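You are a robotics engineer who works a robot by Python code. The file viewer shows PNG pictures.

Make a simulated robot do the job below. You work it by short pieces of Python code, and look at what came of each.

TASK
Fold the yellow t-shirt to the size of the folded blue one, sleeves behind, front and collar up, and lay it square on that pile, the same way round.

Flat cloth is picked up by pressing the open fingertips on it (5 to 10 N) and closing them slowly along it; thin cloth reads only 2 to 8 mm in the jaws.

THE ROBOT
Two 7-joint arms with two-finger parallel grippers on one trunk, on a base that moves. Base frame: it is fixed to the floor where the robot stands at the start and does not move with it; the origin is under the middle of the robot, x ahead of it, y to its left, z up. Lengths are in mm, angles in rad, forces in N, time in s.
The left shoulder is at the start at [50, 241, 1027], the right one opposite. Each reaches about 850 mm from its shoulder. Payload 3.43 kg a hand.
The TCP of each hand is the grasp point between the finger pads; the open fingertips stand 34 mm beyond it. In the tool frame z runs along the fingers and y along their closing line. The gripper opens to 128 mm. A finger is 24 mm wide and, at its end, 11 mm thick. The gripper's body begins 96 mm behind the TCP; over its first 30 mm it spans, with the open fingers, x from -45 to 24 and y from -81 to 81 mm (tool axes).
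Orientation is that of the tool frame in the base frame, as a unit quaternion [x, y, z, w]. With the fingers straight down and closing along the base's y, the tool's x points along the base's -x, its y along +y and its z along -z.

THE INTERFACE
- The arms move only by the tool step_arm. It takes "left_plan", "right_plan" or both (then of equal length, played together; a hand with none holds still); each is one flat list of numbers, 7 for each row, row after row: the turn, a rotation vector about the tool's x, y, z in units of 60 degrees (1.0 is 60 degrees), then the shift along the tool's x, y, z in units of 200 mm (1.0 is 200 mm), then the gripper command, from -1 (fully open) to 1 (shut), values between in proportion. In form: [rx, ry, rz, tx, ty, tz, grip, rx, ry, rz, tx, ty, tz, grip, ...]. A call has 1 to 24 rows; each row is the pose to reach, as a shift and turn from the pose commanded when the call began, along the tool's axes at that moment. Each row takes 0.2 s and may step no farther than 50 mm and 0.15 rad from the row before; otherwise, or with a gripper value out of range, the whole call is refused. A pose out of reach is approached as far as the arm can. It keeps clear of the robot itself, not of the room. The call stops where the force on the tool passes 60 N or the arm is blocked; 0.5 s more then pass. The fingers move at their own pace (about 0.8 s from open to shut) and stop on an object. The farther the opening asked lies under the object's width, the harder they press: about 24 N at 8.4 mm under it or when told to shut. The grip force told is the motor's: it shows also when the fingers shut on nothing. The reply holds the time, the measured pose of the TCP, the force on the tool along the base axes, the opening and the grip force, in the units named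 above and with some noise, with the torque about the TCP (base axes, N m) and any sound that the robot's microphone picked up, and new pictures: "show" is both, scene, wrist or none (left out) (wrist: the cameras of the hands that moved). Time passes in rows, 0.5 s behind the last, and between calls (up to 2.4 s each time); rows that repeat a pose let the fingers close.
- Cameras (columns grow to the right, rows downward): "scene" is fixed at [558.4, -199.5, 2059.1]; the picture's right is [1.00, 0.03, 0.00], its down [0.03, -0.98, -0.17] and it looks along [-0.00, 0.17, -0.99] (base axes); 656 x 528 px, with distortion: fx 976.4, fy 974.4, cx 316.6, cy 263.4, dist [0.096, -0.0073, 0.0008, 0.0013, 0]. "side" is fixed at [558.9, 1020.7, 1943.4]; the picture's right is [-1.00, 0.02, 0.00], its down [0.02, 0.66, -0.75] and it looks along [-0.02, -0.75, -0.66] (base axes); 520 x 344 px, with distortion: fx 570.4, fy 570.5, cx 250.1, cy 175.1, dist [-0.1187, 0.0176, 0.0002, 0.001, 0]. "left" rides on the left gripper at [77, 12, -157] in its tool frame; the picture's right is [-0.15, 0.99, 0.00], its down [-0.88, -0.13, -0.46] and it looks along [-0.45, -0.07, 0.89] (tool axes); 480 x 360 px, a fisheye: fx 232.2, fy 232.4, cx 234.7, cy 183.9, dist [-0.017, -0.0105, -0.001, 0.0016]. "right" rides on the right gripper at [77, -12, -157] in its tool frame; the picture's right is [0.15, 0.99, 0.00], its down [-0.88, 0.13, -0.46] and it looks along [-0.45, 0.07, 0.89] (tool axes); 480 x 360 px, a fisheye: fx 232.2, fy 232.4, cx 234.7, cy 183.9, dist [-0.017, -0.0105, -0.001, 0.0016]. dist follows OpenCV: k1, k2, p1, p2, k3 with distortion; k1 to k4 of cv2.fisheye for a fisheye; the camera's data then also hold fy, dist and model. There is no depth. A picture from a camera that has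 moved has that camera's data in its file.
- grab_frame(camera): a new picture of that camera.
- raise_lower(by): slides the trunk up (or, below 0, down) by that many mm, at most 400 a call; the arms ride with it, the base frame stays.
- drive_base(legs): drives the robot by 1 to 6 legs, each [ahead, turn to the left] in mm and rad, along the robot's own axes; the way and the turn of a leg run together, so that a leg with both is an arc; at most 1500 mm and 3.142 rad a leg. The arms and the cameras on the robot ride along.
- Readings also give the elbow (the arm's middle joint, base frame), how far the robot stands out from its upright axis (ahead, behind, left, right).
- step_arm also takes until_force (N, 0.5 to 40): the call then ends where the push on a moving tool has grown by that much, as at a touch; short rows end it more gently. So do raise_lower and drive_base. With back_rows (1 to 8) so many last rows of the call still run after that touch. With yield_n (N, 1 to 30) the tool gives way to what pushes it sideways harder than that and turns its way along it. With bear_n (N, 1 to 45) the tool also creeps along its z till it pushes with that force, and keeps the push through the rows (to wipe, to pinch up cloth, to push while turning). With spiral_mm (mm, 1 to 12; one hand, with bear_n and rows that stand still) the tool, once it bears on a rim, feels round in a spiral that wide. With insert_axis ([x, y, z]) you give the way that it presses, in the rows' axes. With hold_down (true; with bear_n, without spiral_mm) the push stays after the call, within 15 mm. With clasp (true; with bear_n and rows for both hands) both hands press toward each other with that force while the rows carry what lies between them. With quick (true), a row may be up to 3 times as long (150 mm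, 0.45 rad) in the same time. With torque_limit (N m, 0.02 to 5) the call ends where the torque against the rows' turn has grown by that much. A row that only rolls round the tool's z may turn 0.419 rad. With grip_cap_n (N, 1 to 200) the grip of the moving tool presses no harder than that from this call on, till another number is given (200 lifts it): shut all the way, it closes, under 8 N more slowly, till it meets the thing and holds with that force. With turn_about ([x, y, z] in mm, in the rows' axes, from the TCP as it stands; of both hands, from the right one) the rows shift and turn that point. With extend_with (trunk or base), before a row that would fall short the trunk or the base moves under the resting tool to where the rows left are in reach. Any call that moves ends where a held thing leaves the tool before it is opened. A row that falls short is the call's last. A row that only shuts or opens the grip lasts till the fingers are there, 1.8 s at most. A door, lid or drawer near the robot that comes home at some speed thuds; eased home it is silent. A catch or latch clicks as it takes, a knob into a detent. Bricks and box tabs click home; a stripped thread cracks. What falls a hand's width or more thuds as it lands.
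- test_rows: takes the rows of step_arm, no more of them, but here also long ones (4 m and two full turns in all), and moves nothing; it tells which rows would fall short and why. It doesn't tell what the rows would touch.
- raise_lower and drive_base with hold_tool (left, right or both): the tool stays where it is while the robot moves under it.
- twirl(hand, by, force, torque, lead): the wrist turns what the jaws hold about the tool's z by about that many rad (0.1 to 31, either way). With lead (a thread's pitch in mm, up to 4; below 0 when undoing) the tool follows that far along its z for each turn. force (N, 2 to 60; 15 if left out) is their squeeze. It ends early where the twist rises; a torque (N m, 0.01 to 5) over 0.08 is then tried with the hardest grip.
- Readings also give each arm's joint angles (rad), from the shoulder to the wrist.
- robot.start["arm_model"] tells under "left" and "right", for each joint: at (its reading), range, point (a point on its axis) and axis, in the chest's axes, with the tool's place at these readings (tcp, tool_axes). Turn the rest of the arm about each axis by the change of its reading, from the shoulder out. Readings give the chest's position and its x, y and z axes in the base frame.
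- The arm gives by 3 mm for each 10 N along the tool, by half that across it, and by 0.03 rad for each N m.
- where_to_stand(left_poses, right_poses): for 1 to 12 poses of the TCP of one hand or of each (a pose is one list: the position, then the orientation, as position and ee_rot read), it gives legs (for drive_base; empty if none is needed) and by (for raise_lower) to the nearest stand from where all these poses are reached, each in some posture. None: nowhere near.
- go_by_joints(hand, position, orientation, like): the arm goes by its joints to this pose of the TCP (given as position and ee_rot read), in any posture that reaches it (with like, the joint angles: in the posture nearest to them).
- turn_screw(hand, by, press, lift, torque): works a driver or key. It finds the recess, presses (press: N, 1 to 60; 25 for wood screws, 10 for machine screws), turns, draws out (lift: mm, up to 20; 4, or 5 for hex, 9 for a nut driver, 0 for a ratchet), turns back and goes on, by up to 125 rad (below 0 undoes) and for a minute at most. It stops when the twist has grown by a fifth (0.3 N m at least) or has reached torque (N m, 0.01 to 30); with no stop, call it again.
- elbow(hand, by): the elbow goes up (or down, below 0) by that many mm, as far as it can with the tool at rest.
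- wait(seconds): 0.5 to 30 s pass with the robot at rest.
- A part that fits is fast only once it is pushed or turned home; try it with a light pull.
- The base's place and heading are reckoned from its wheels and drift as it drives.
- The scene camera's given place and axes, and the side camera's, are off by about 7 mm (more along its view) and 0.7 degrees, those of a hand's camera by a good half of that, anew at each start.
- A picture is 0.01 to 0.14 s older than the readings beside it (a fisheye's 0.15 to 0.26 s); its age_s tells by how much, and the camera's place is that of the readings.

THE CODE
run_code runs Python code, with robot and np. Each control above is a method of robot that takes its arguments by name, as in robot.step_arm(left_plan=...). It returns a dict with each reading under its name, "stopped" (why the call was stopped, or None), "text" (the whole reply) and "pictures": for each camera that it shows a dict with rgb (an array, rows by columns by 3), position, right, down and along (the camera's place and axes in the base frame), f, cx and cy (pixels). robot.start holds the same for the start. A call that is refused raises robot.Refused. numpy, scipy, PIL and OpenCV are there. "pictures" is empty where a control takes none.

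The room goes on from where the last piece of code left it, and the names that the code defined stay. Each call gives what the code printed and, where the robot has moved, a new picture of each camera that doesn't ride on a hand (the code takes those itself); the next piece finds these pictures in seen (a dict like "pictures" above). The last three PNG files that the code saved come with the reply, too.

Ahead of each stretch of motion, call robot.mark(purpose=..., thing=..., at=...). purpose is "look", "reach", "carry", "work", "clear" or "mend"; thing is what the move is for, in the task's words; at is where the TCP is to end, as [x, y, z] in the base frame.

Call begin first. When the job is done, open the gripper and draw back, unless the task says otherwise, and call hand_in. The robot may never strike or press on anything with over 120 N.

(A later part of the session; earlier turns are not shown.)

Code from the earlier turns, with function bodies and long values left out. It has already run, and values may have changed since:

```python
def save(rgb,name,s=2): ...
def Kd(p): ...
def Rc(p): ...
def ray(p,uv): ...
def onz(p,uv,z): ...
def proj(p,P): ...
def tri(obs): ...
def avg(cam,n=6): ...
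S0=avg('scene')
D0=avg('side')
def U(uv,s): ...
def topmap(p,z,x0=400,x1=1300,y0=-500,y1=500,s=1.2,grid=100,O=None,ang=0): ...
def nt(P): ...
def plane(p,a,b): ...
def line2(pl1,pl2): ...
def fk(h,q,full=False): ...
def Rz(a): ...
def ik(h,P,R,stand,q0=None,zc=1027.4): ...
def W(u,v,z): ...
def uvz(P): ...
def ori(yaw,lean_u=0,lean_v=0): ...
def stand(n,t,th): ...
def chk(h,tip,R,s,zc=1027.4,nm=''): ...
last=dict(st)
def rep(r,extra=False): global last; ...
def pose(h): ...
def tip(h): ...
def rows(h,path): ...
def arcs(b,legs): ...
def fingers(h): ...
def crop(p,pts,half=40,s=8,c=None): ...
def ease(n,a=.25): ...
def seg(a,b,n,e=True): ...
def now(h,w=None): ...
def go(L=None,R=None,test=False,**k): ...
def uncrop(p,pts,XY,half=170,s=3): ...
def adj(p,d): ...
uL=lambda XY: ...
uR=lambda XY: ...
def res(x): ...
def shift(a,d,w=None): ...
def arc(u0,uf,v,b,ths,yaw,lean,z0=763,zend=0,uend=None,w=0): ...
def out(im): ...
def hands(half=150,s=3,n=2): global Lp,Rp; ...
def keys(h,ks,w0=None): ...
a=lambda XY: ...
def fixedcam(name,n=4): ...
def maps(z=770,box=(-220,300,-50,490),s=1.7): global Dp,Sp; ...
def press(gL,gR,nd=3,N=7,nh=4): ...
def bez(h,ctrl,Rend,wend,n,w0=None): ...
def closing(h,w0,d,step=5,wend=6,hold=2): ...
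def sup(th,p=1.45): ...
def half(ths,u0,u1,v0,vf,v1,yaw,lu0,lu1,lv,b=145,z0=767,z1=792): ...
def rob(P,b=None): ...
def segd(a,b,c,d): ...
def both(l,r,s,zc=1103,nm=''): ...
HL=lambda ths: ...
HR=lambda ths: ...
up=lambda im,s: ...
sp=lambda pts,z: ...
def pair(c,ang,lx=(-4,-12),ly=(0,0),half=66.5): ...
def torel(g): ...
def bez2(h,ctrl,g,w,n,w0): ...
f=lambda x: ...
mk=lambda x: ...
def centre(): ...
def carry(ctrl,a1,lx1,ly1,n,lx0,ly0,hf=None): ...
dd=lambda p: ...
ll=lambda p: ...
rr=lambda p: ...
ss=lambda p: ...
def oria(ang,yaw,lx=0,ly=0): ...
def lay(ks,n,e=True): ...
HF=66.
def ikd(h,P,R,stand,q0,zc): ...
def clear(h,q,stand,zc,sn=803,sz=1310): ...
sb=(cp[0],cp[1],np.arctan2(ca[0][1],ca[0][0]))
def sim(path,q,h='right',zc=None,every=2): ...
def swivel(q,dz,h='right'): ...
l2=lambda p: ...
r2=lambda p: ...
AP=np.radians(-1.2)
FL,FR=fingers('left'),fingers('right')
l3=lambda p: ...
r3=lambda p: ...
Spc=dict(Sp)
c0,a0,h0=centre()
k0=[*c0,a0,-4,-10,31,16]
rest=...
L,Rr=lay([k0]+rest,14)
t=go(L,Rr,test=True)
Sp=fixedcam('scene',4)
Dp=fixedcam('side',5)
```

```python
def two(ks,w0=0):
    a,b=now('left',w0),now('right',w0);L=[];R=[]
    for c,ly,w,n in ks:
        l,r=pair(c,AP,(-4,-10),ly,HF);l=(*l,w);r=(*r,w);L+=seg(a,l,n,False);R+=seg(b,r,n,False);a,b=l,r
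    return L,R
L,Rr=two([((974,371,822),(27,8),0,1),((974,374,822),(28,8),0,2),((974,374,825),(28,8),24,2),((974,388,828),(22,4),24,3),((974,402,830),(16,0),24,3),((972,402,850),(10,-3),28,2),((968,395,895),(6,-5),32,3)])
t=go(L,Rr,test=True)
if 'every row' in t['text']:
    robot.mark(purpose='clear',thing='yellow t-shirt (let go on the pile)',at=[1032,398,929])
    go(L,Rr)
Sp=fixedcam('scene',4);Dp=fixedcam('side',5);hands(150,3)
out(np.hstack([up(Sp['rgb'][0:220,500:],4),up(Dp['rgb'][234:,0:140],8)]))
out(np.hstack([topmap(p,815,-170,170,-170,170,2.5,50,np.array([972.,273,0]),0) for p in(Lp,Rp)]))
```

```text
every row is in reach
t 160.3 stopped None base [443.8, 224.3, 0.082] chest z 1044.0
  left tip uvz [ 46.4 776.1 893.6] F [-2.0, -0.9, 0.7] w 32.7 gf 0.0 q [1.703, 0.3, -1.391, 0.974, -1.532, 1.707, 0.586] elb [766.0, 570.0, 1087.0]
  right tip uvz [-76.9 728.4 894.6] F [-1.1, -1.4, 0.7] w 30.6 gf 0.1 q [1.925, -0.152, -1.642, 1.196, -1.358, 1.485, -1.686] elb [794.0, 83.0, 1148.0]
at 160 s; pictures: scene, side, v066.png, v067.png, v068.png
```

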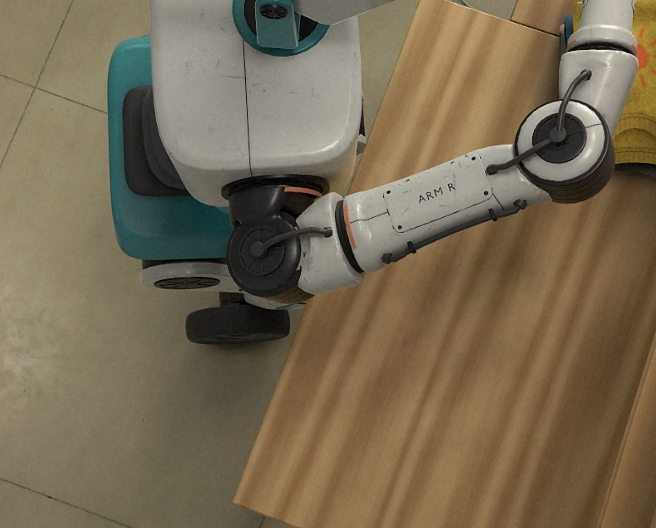

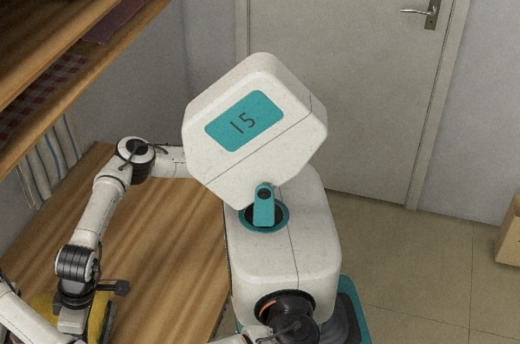

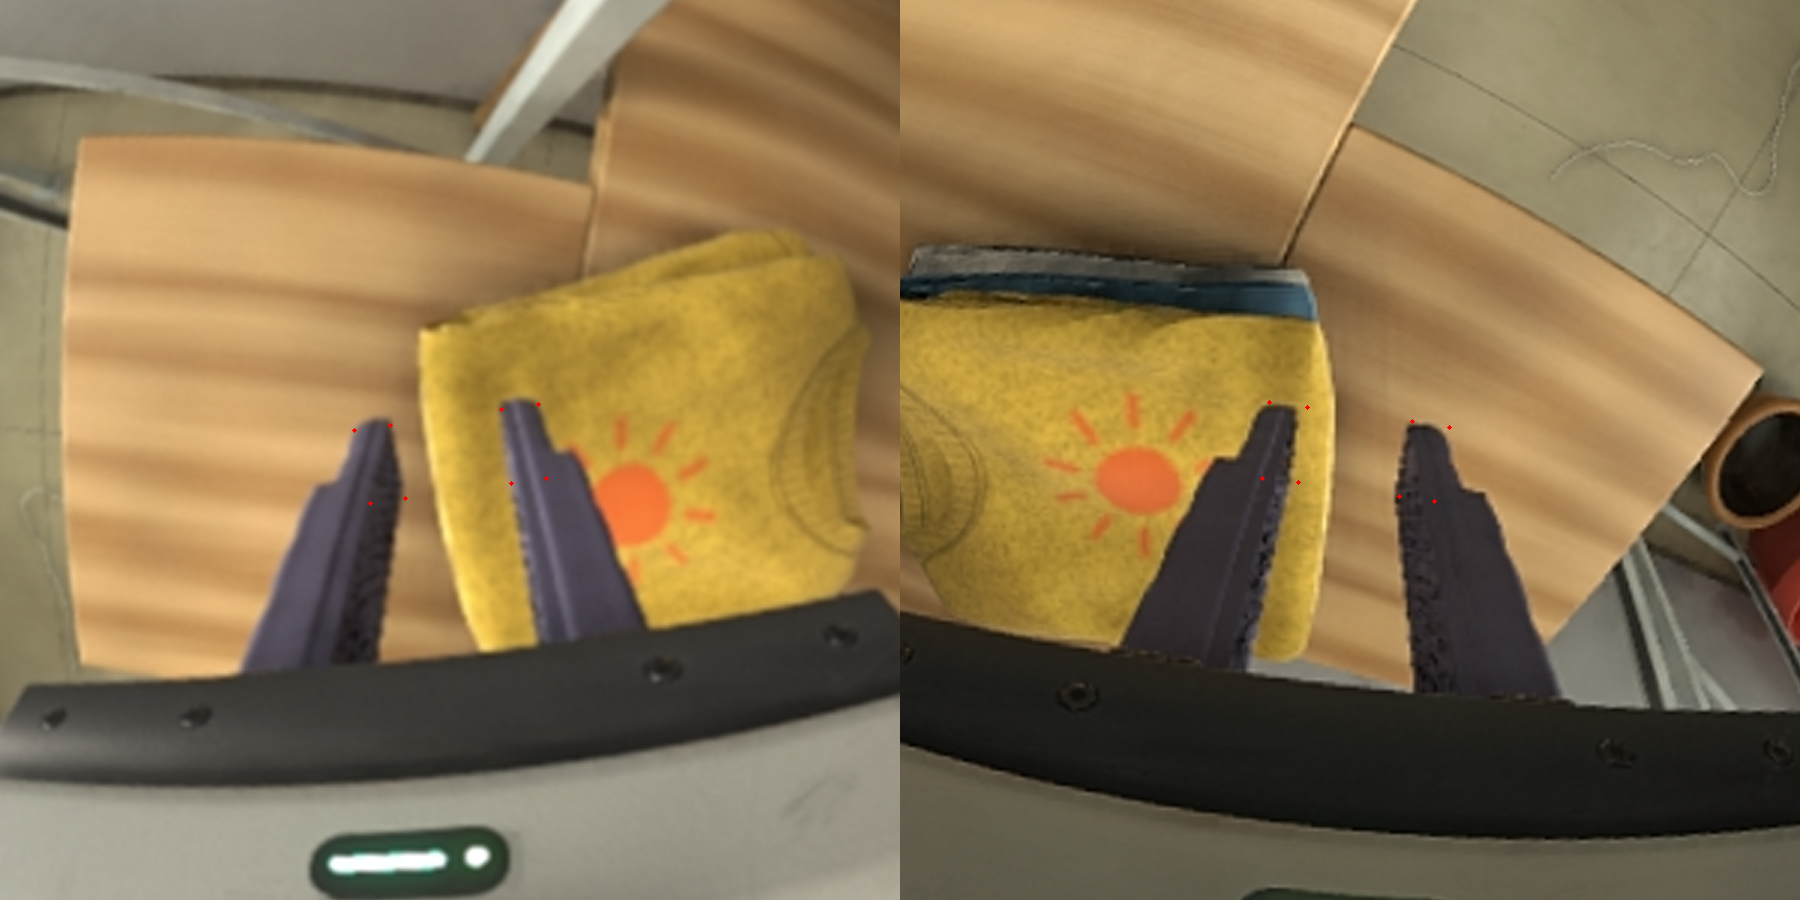

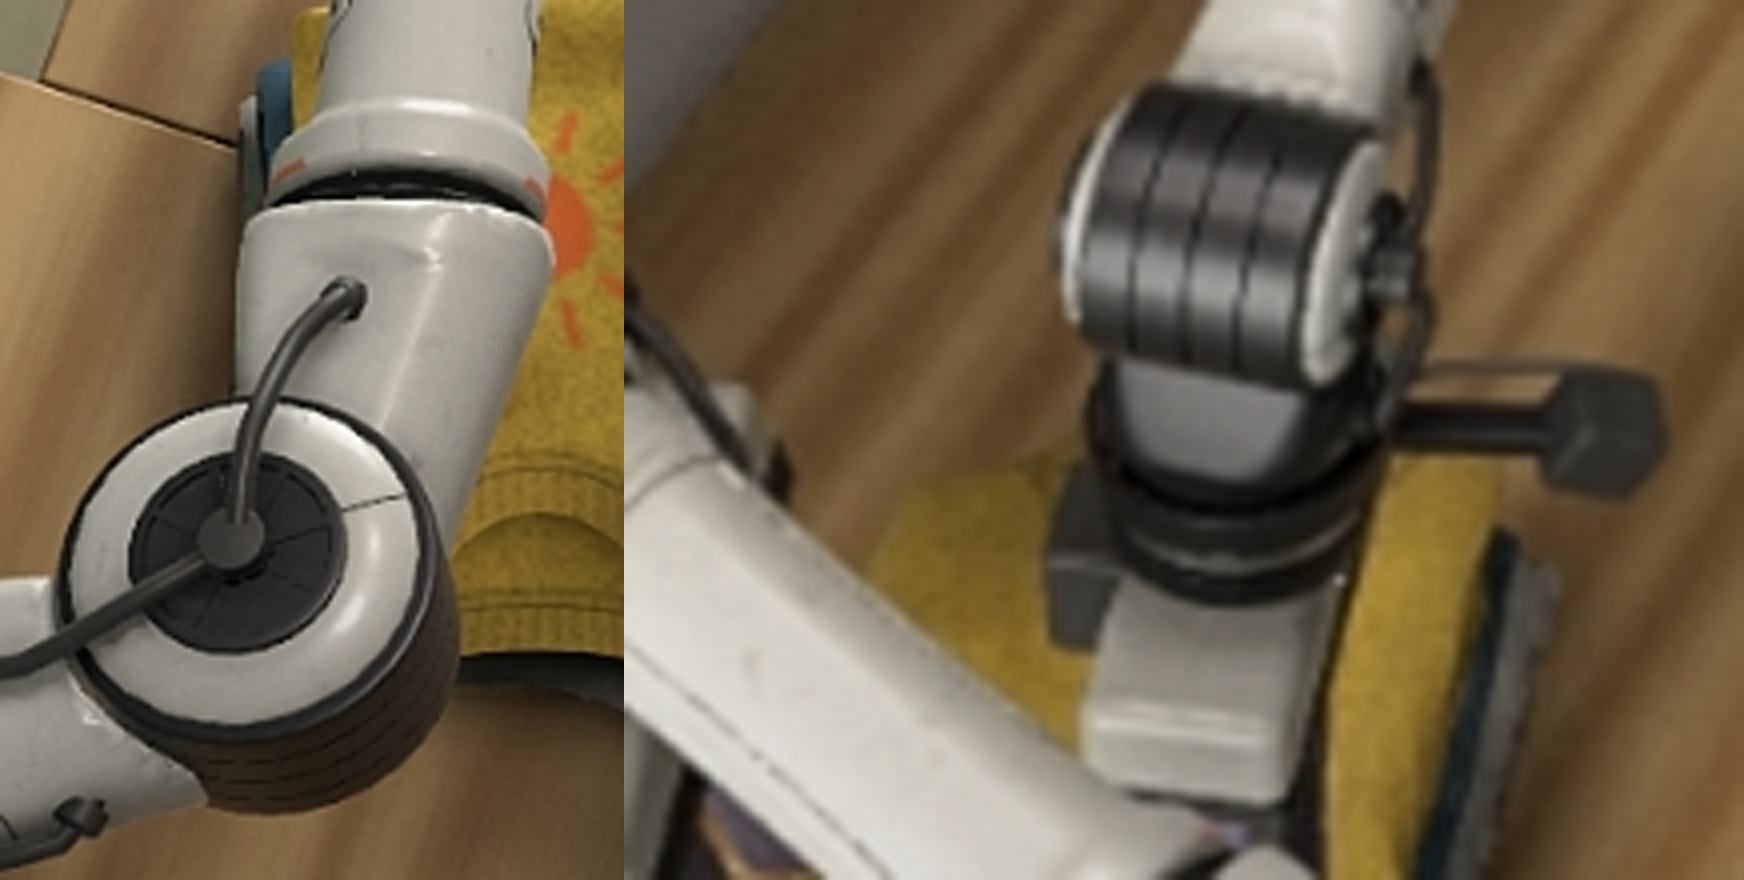

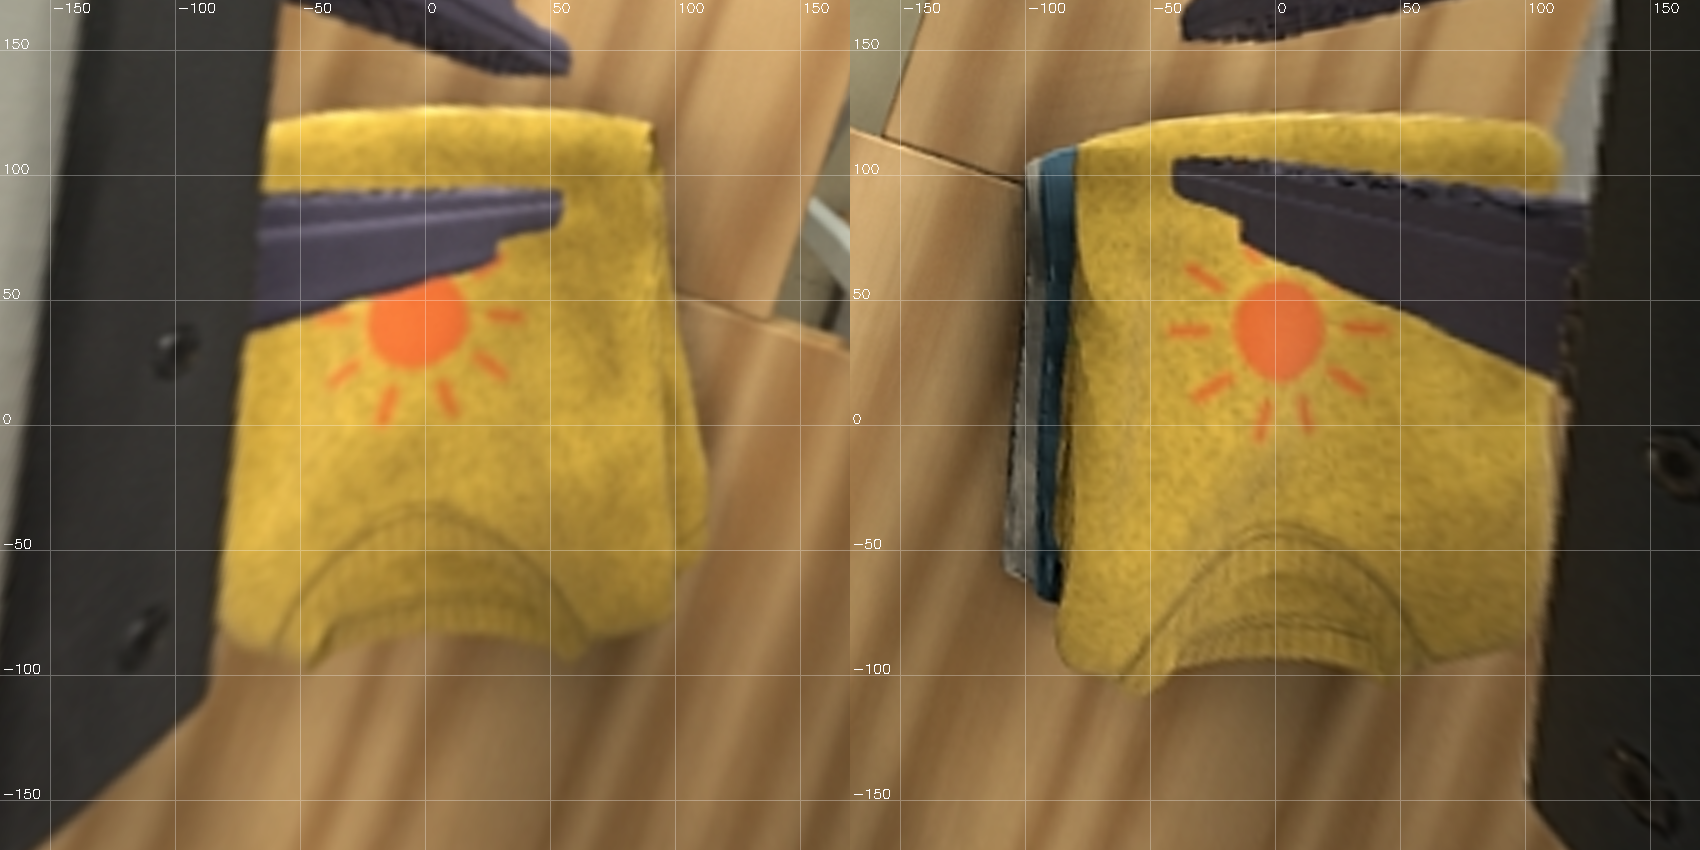

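```python
hands(150,3,6)
out(np.hstack([up(Lp['rgb'][90:270,210:410],5),up(Rp['rgb'][90:270,40:290],5)[:, :1000]]))
FL,FR=fingers('left'),fingers('right')
for nm,o in[('sun',[l3((630,503)),r3((1137,480))]),('nose far',[l3((422,330)),r3((1297,655))]),('neck front',[l3((773,455)),r3((985,478))])]:
    print(nm,*tri(o))
print('hem far corner',onz(*l3((770,230)),797),onz(*l3((770,230)),790),'top far edge',onz(*l3((830,255)),808),onz(*l3((620,297)),815))
print('near edge',onz(*r3((1315,322)),812),onz(*r3((1100,318)),812),'blue near edge',onz(*r3((1310,288)),788),onz(*r3((1100,278)),786),'grey',onz(*r3((1305,270)),768))
```

```text
sun [971.  313.5 816.7] [2.3, 2.3]
nose far [1064.3  391.2  829.5] [2.2, 2.2]
neck front [977.5 235.2 812.2] [2.9, 2.9]
hem far corner [[1083.7  224.   797. ]] [[1083.3  219.8  790. ]] top far edge [[1070.9  197.   808. ]] [[1062.3  310.5  815. ]]
near edge [[894.2 384.1 812. ]] [[897.2 297.6 812. ]] blue near edge [[888.1 381.2 788. ]] [[888.6 290.  786. ]] grey [[886.3 378.4 768. ]]
at 160 s; pictures: v069.png, v070.png
```

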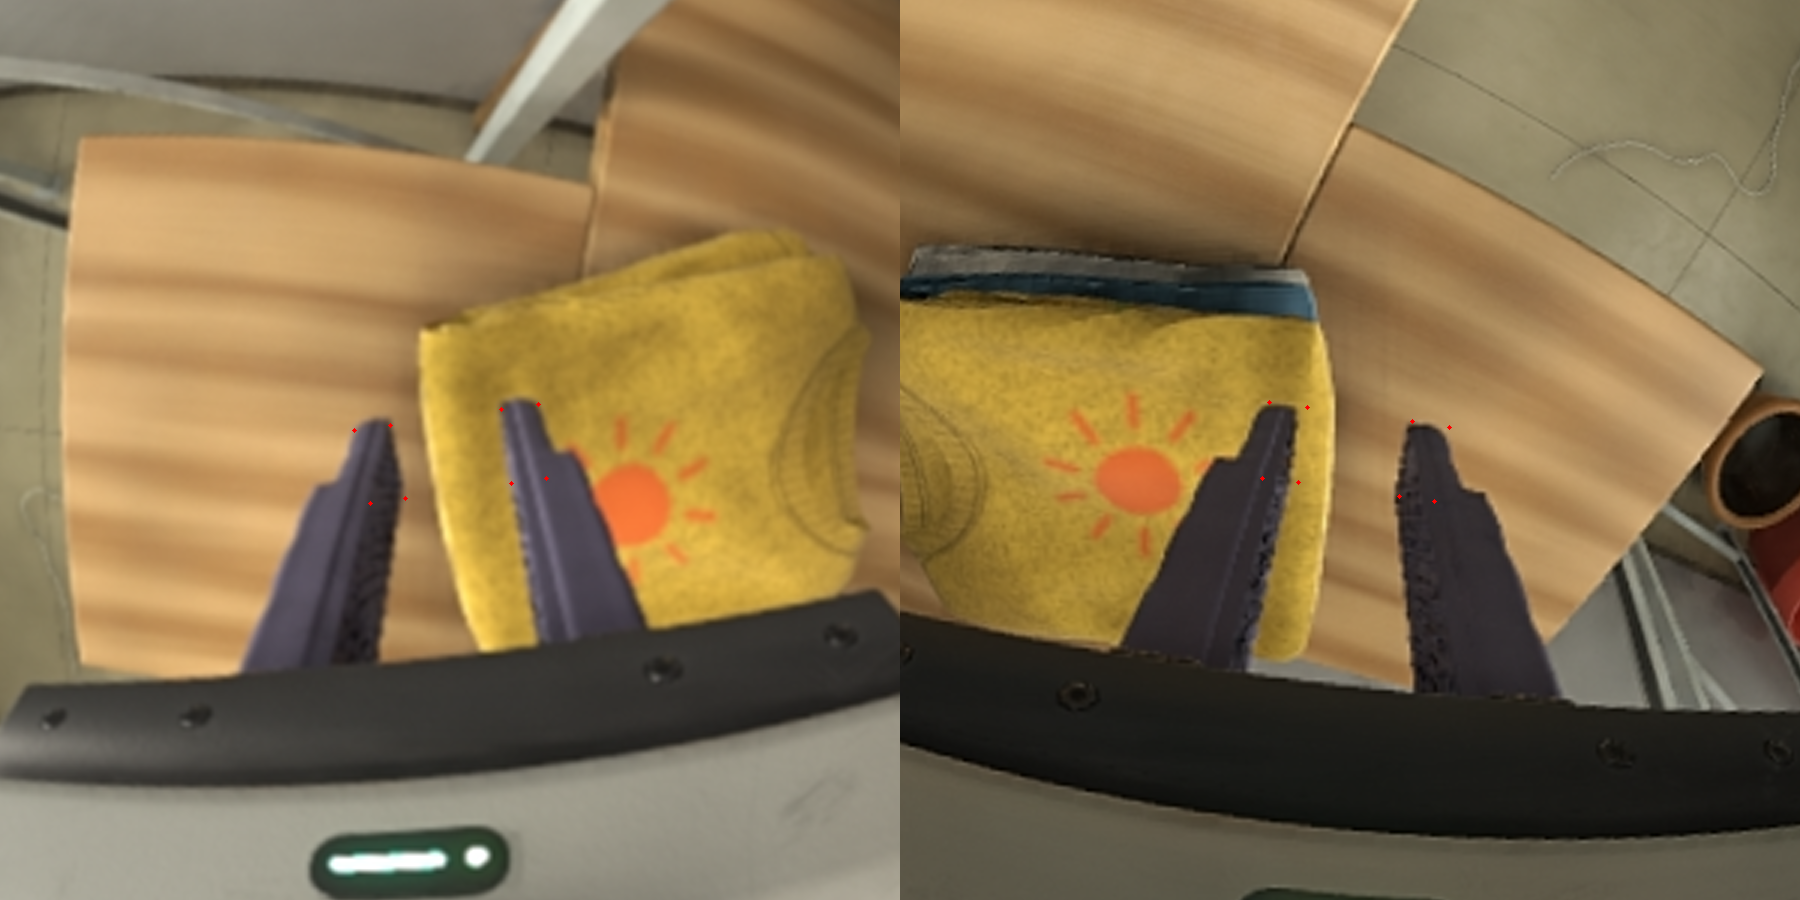

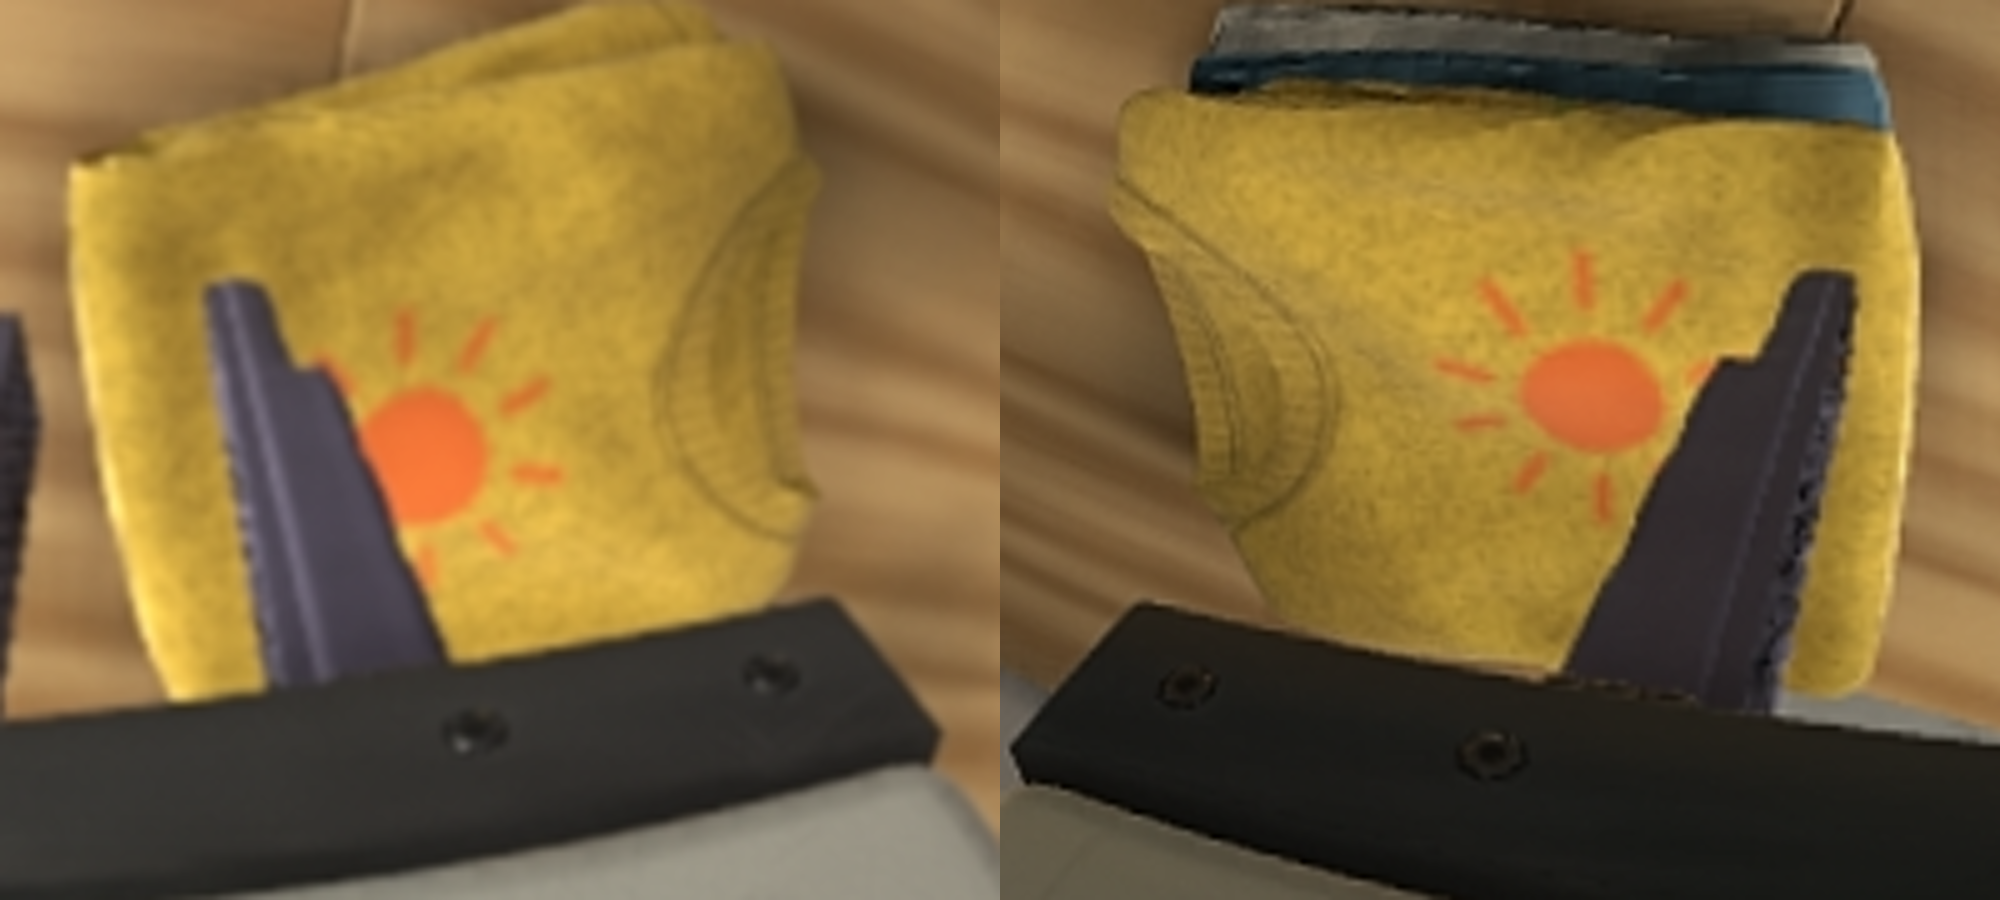

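```python
cp=np.array(last['chest position'])
gl=(np.array([800,470,930.]),oria(0.085,150,-4,0));gr=(np.array([790,90,915.]),oria(0.085,-20,-6,0))
L=bez2('left',[np.array([990,440,935.])],gl,128,14,32);Rr=bez2('right',[np.array([840,330,915.])],gr,128,14,31)
sim(Rr,np.array(last['right_joint angles']),every=3);sim(L,np.array(last['left_joint angles']),'left',every=4)
t=go(L,Rr,test=True)
cl=[]
q=np.array(last['right_joint angles'])
for T,R,w in Rr: q=ikd('right',T-34*R[:,2],R,sb,q,cp[2]);cl.append(min(clear('right',q,sb,cp[2])[:2]))
if 'every row' in t['text'] and min(cl)>40:
    robot.mark(purpose='clear',thing='yellow t-shirt',at=[798,470,964])
    go(L,Rr)
    Sp=fixedcam('scene',6);Dp=fixedcam('side',6)
    out(np.hstack([up(Sp['rgb'][0:200,520:],5),up(S0['rgb'][0:200,520:],5)]))
    out(np.vstack([up(Dp['rgb'][265:,0:150],8),up(D0['rgb'][265:,0:150],8)]))
```

```text
0 (96, 128, array([ 728.,  328., 1150.])) [1.93, -0.14, -1.64, 1.22, -1.35, 1.49, -1.67]
3 (78, 112, array([ 745.,  292., 1162.])) [1.97, -0.01, -1.62, 1.44, -1.33, 1.5, -1.53]
6 (62, 96, array([ 764.,  230., 1173.])) [2.01, 0.2, -1.61, 1.73, -1.28, 1.52, -1.39]
9 (60, 92, array([ 774.,  141., 1173.])) [2.04, 0.48, -1.59, 2.02, -1.23, 1.55, -1.31]
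12 (80, 109, array([ 760.,   45., 1155.])) [2.08, 0.8, -1.58, 2.23, -1.18, 1.62, -1.36]
13 (85, 112, array([ 756.,   33., 1151.])) [2.08, 0.84, -1.58, 2.25, -1.18, 1.63, -1.37]
0 (267, 96, array([ 543.,  787., 1088.])) [1.71, 0.31, -1.39, 0.99, -1.53, 1.71, 0.58]
4 (293, 77, array([ 511.,  821., 1094.])) [1.73, 0.46, -1.37, 1.24, -1.5, 1.78, 0.57]
8 (346, 103, array([ 457.,  862., 1094.])) [1.75, 0.68, -1.33, 1.65, -1.43, 1.85, 0.62]
12 (404, 180, array([ 398.,  889., 1092.])) [1.77, 0.88, -1.26, 2.04, -1.3, 1.89, 0.71]
13 (408, 189, array([ 393.,  891., 1092.])) [1.77, 0.9, -1.26, 2.08, -1.28, 1.89, 0.71]
every row is in reach
t 163.6 stopped None base [443.8, 224.3, 0.082] chest z 1042.6
  left tip uvz [-199.4  755.7  929.5] F [0.0, -1.8, -0.5] w 128.1 gf 0.1 q [1.897, 0.918, -1.396, 2.082, -1.248, 1.817, 0.698] elb [646.0, 722.0, 1111.0]
  right tip uvz [-63.8 401.5 913. ] F [-1.5, -0.9, -0.3] w 128.1 gf 0.0 q [2.087, 0.85, -1.583, 2.262, -1.176, 1.62, -1.372] elb [725.0, -211.0, 1151.0]
at 164 s; pictures: scene, side, v071.png, v072.png
```

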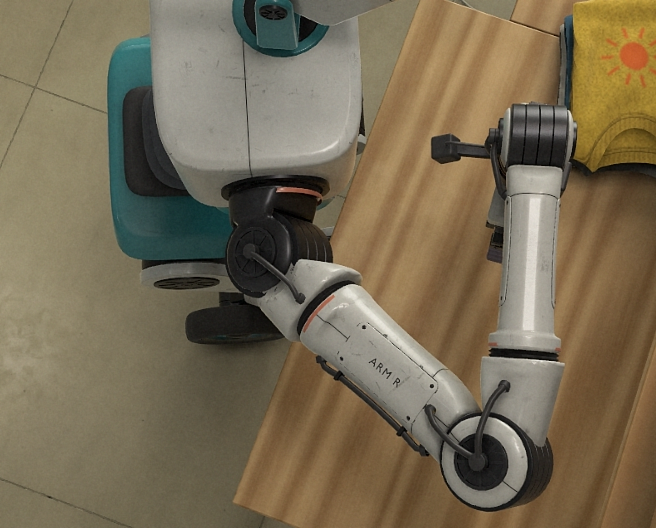

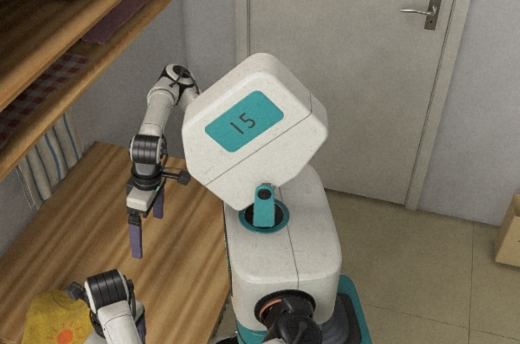

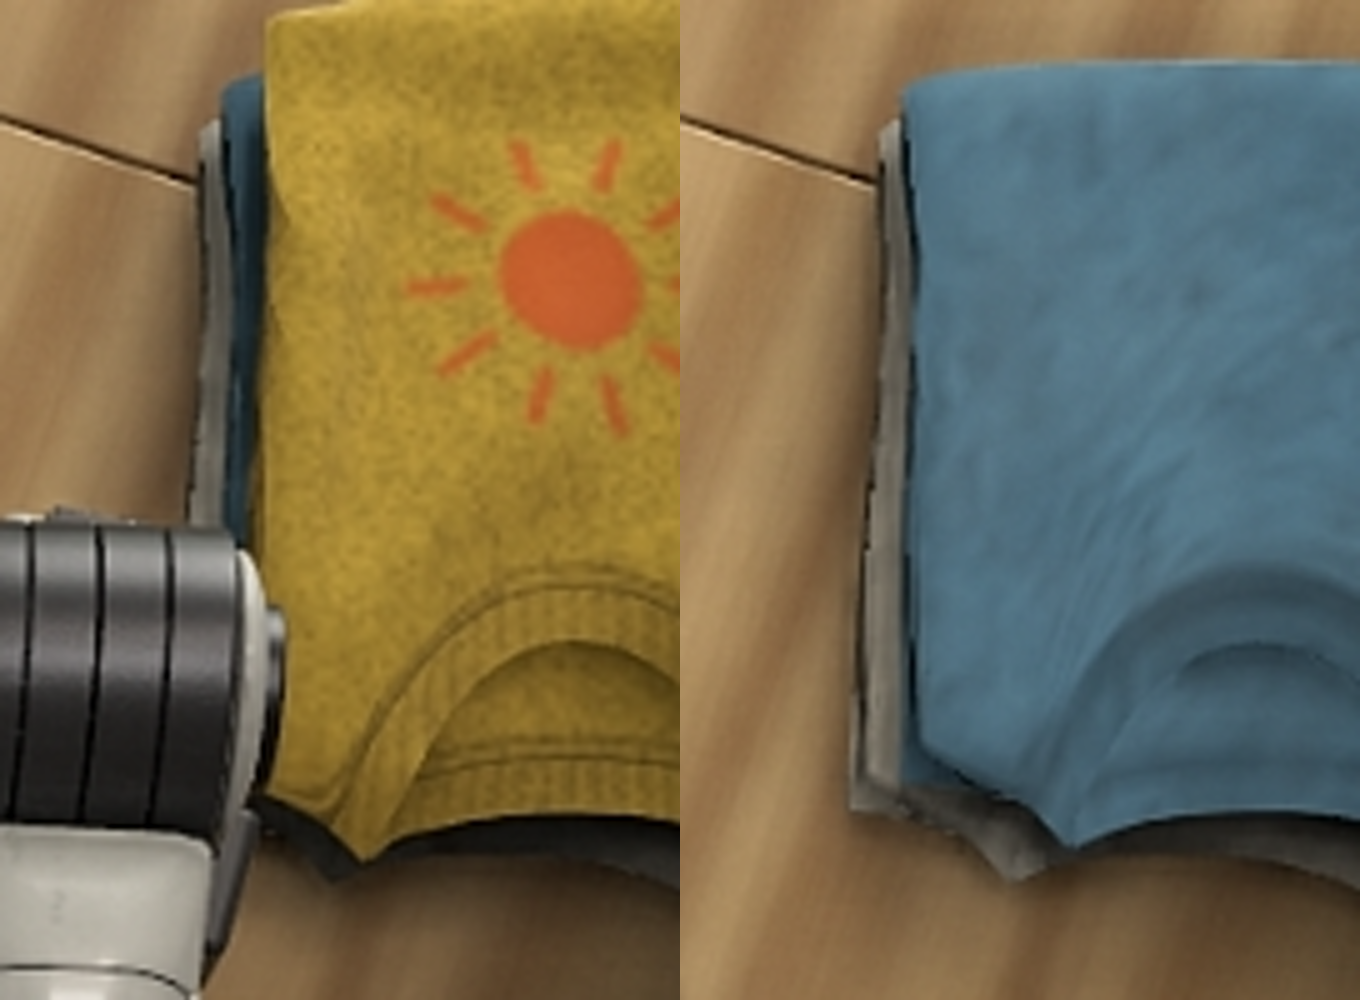

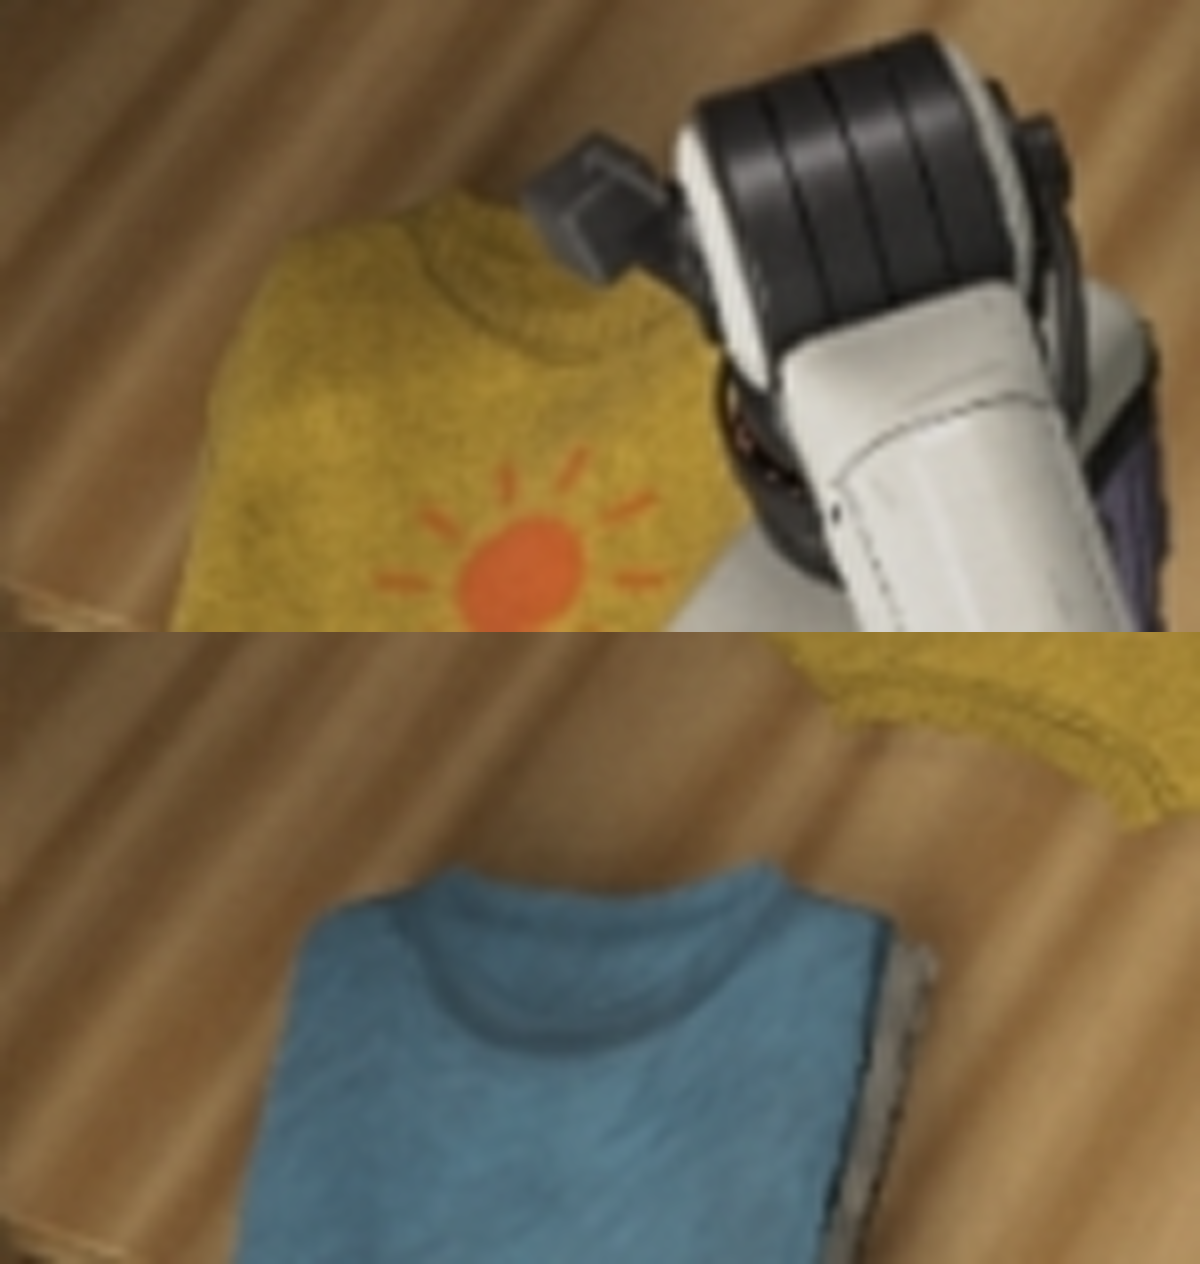

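Request:
hand_in()

```text
Handed in.
```

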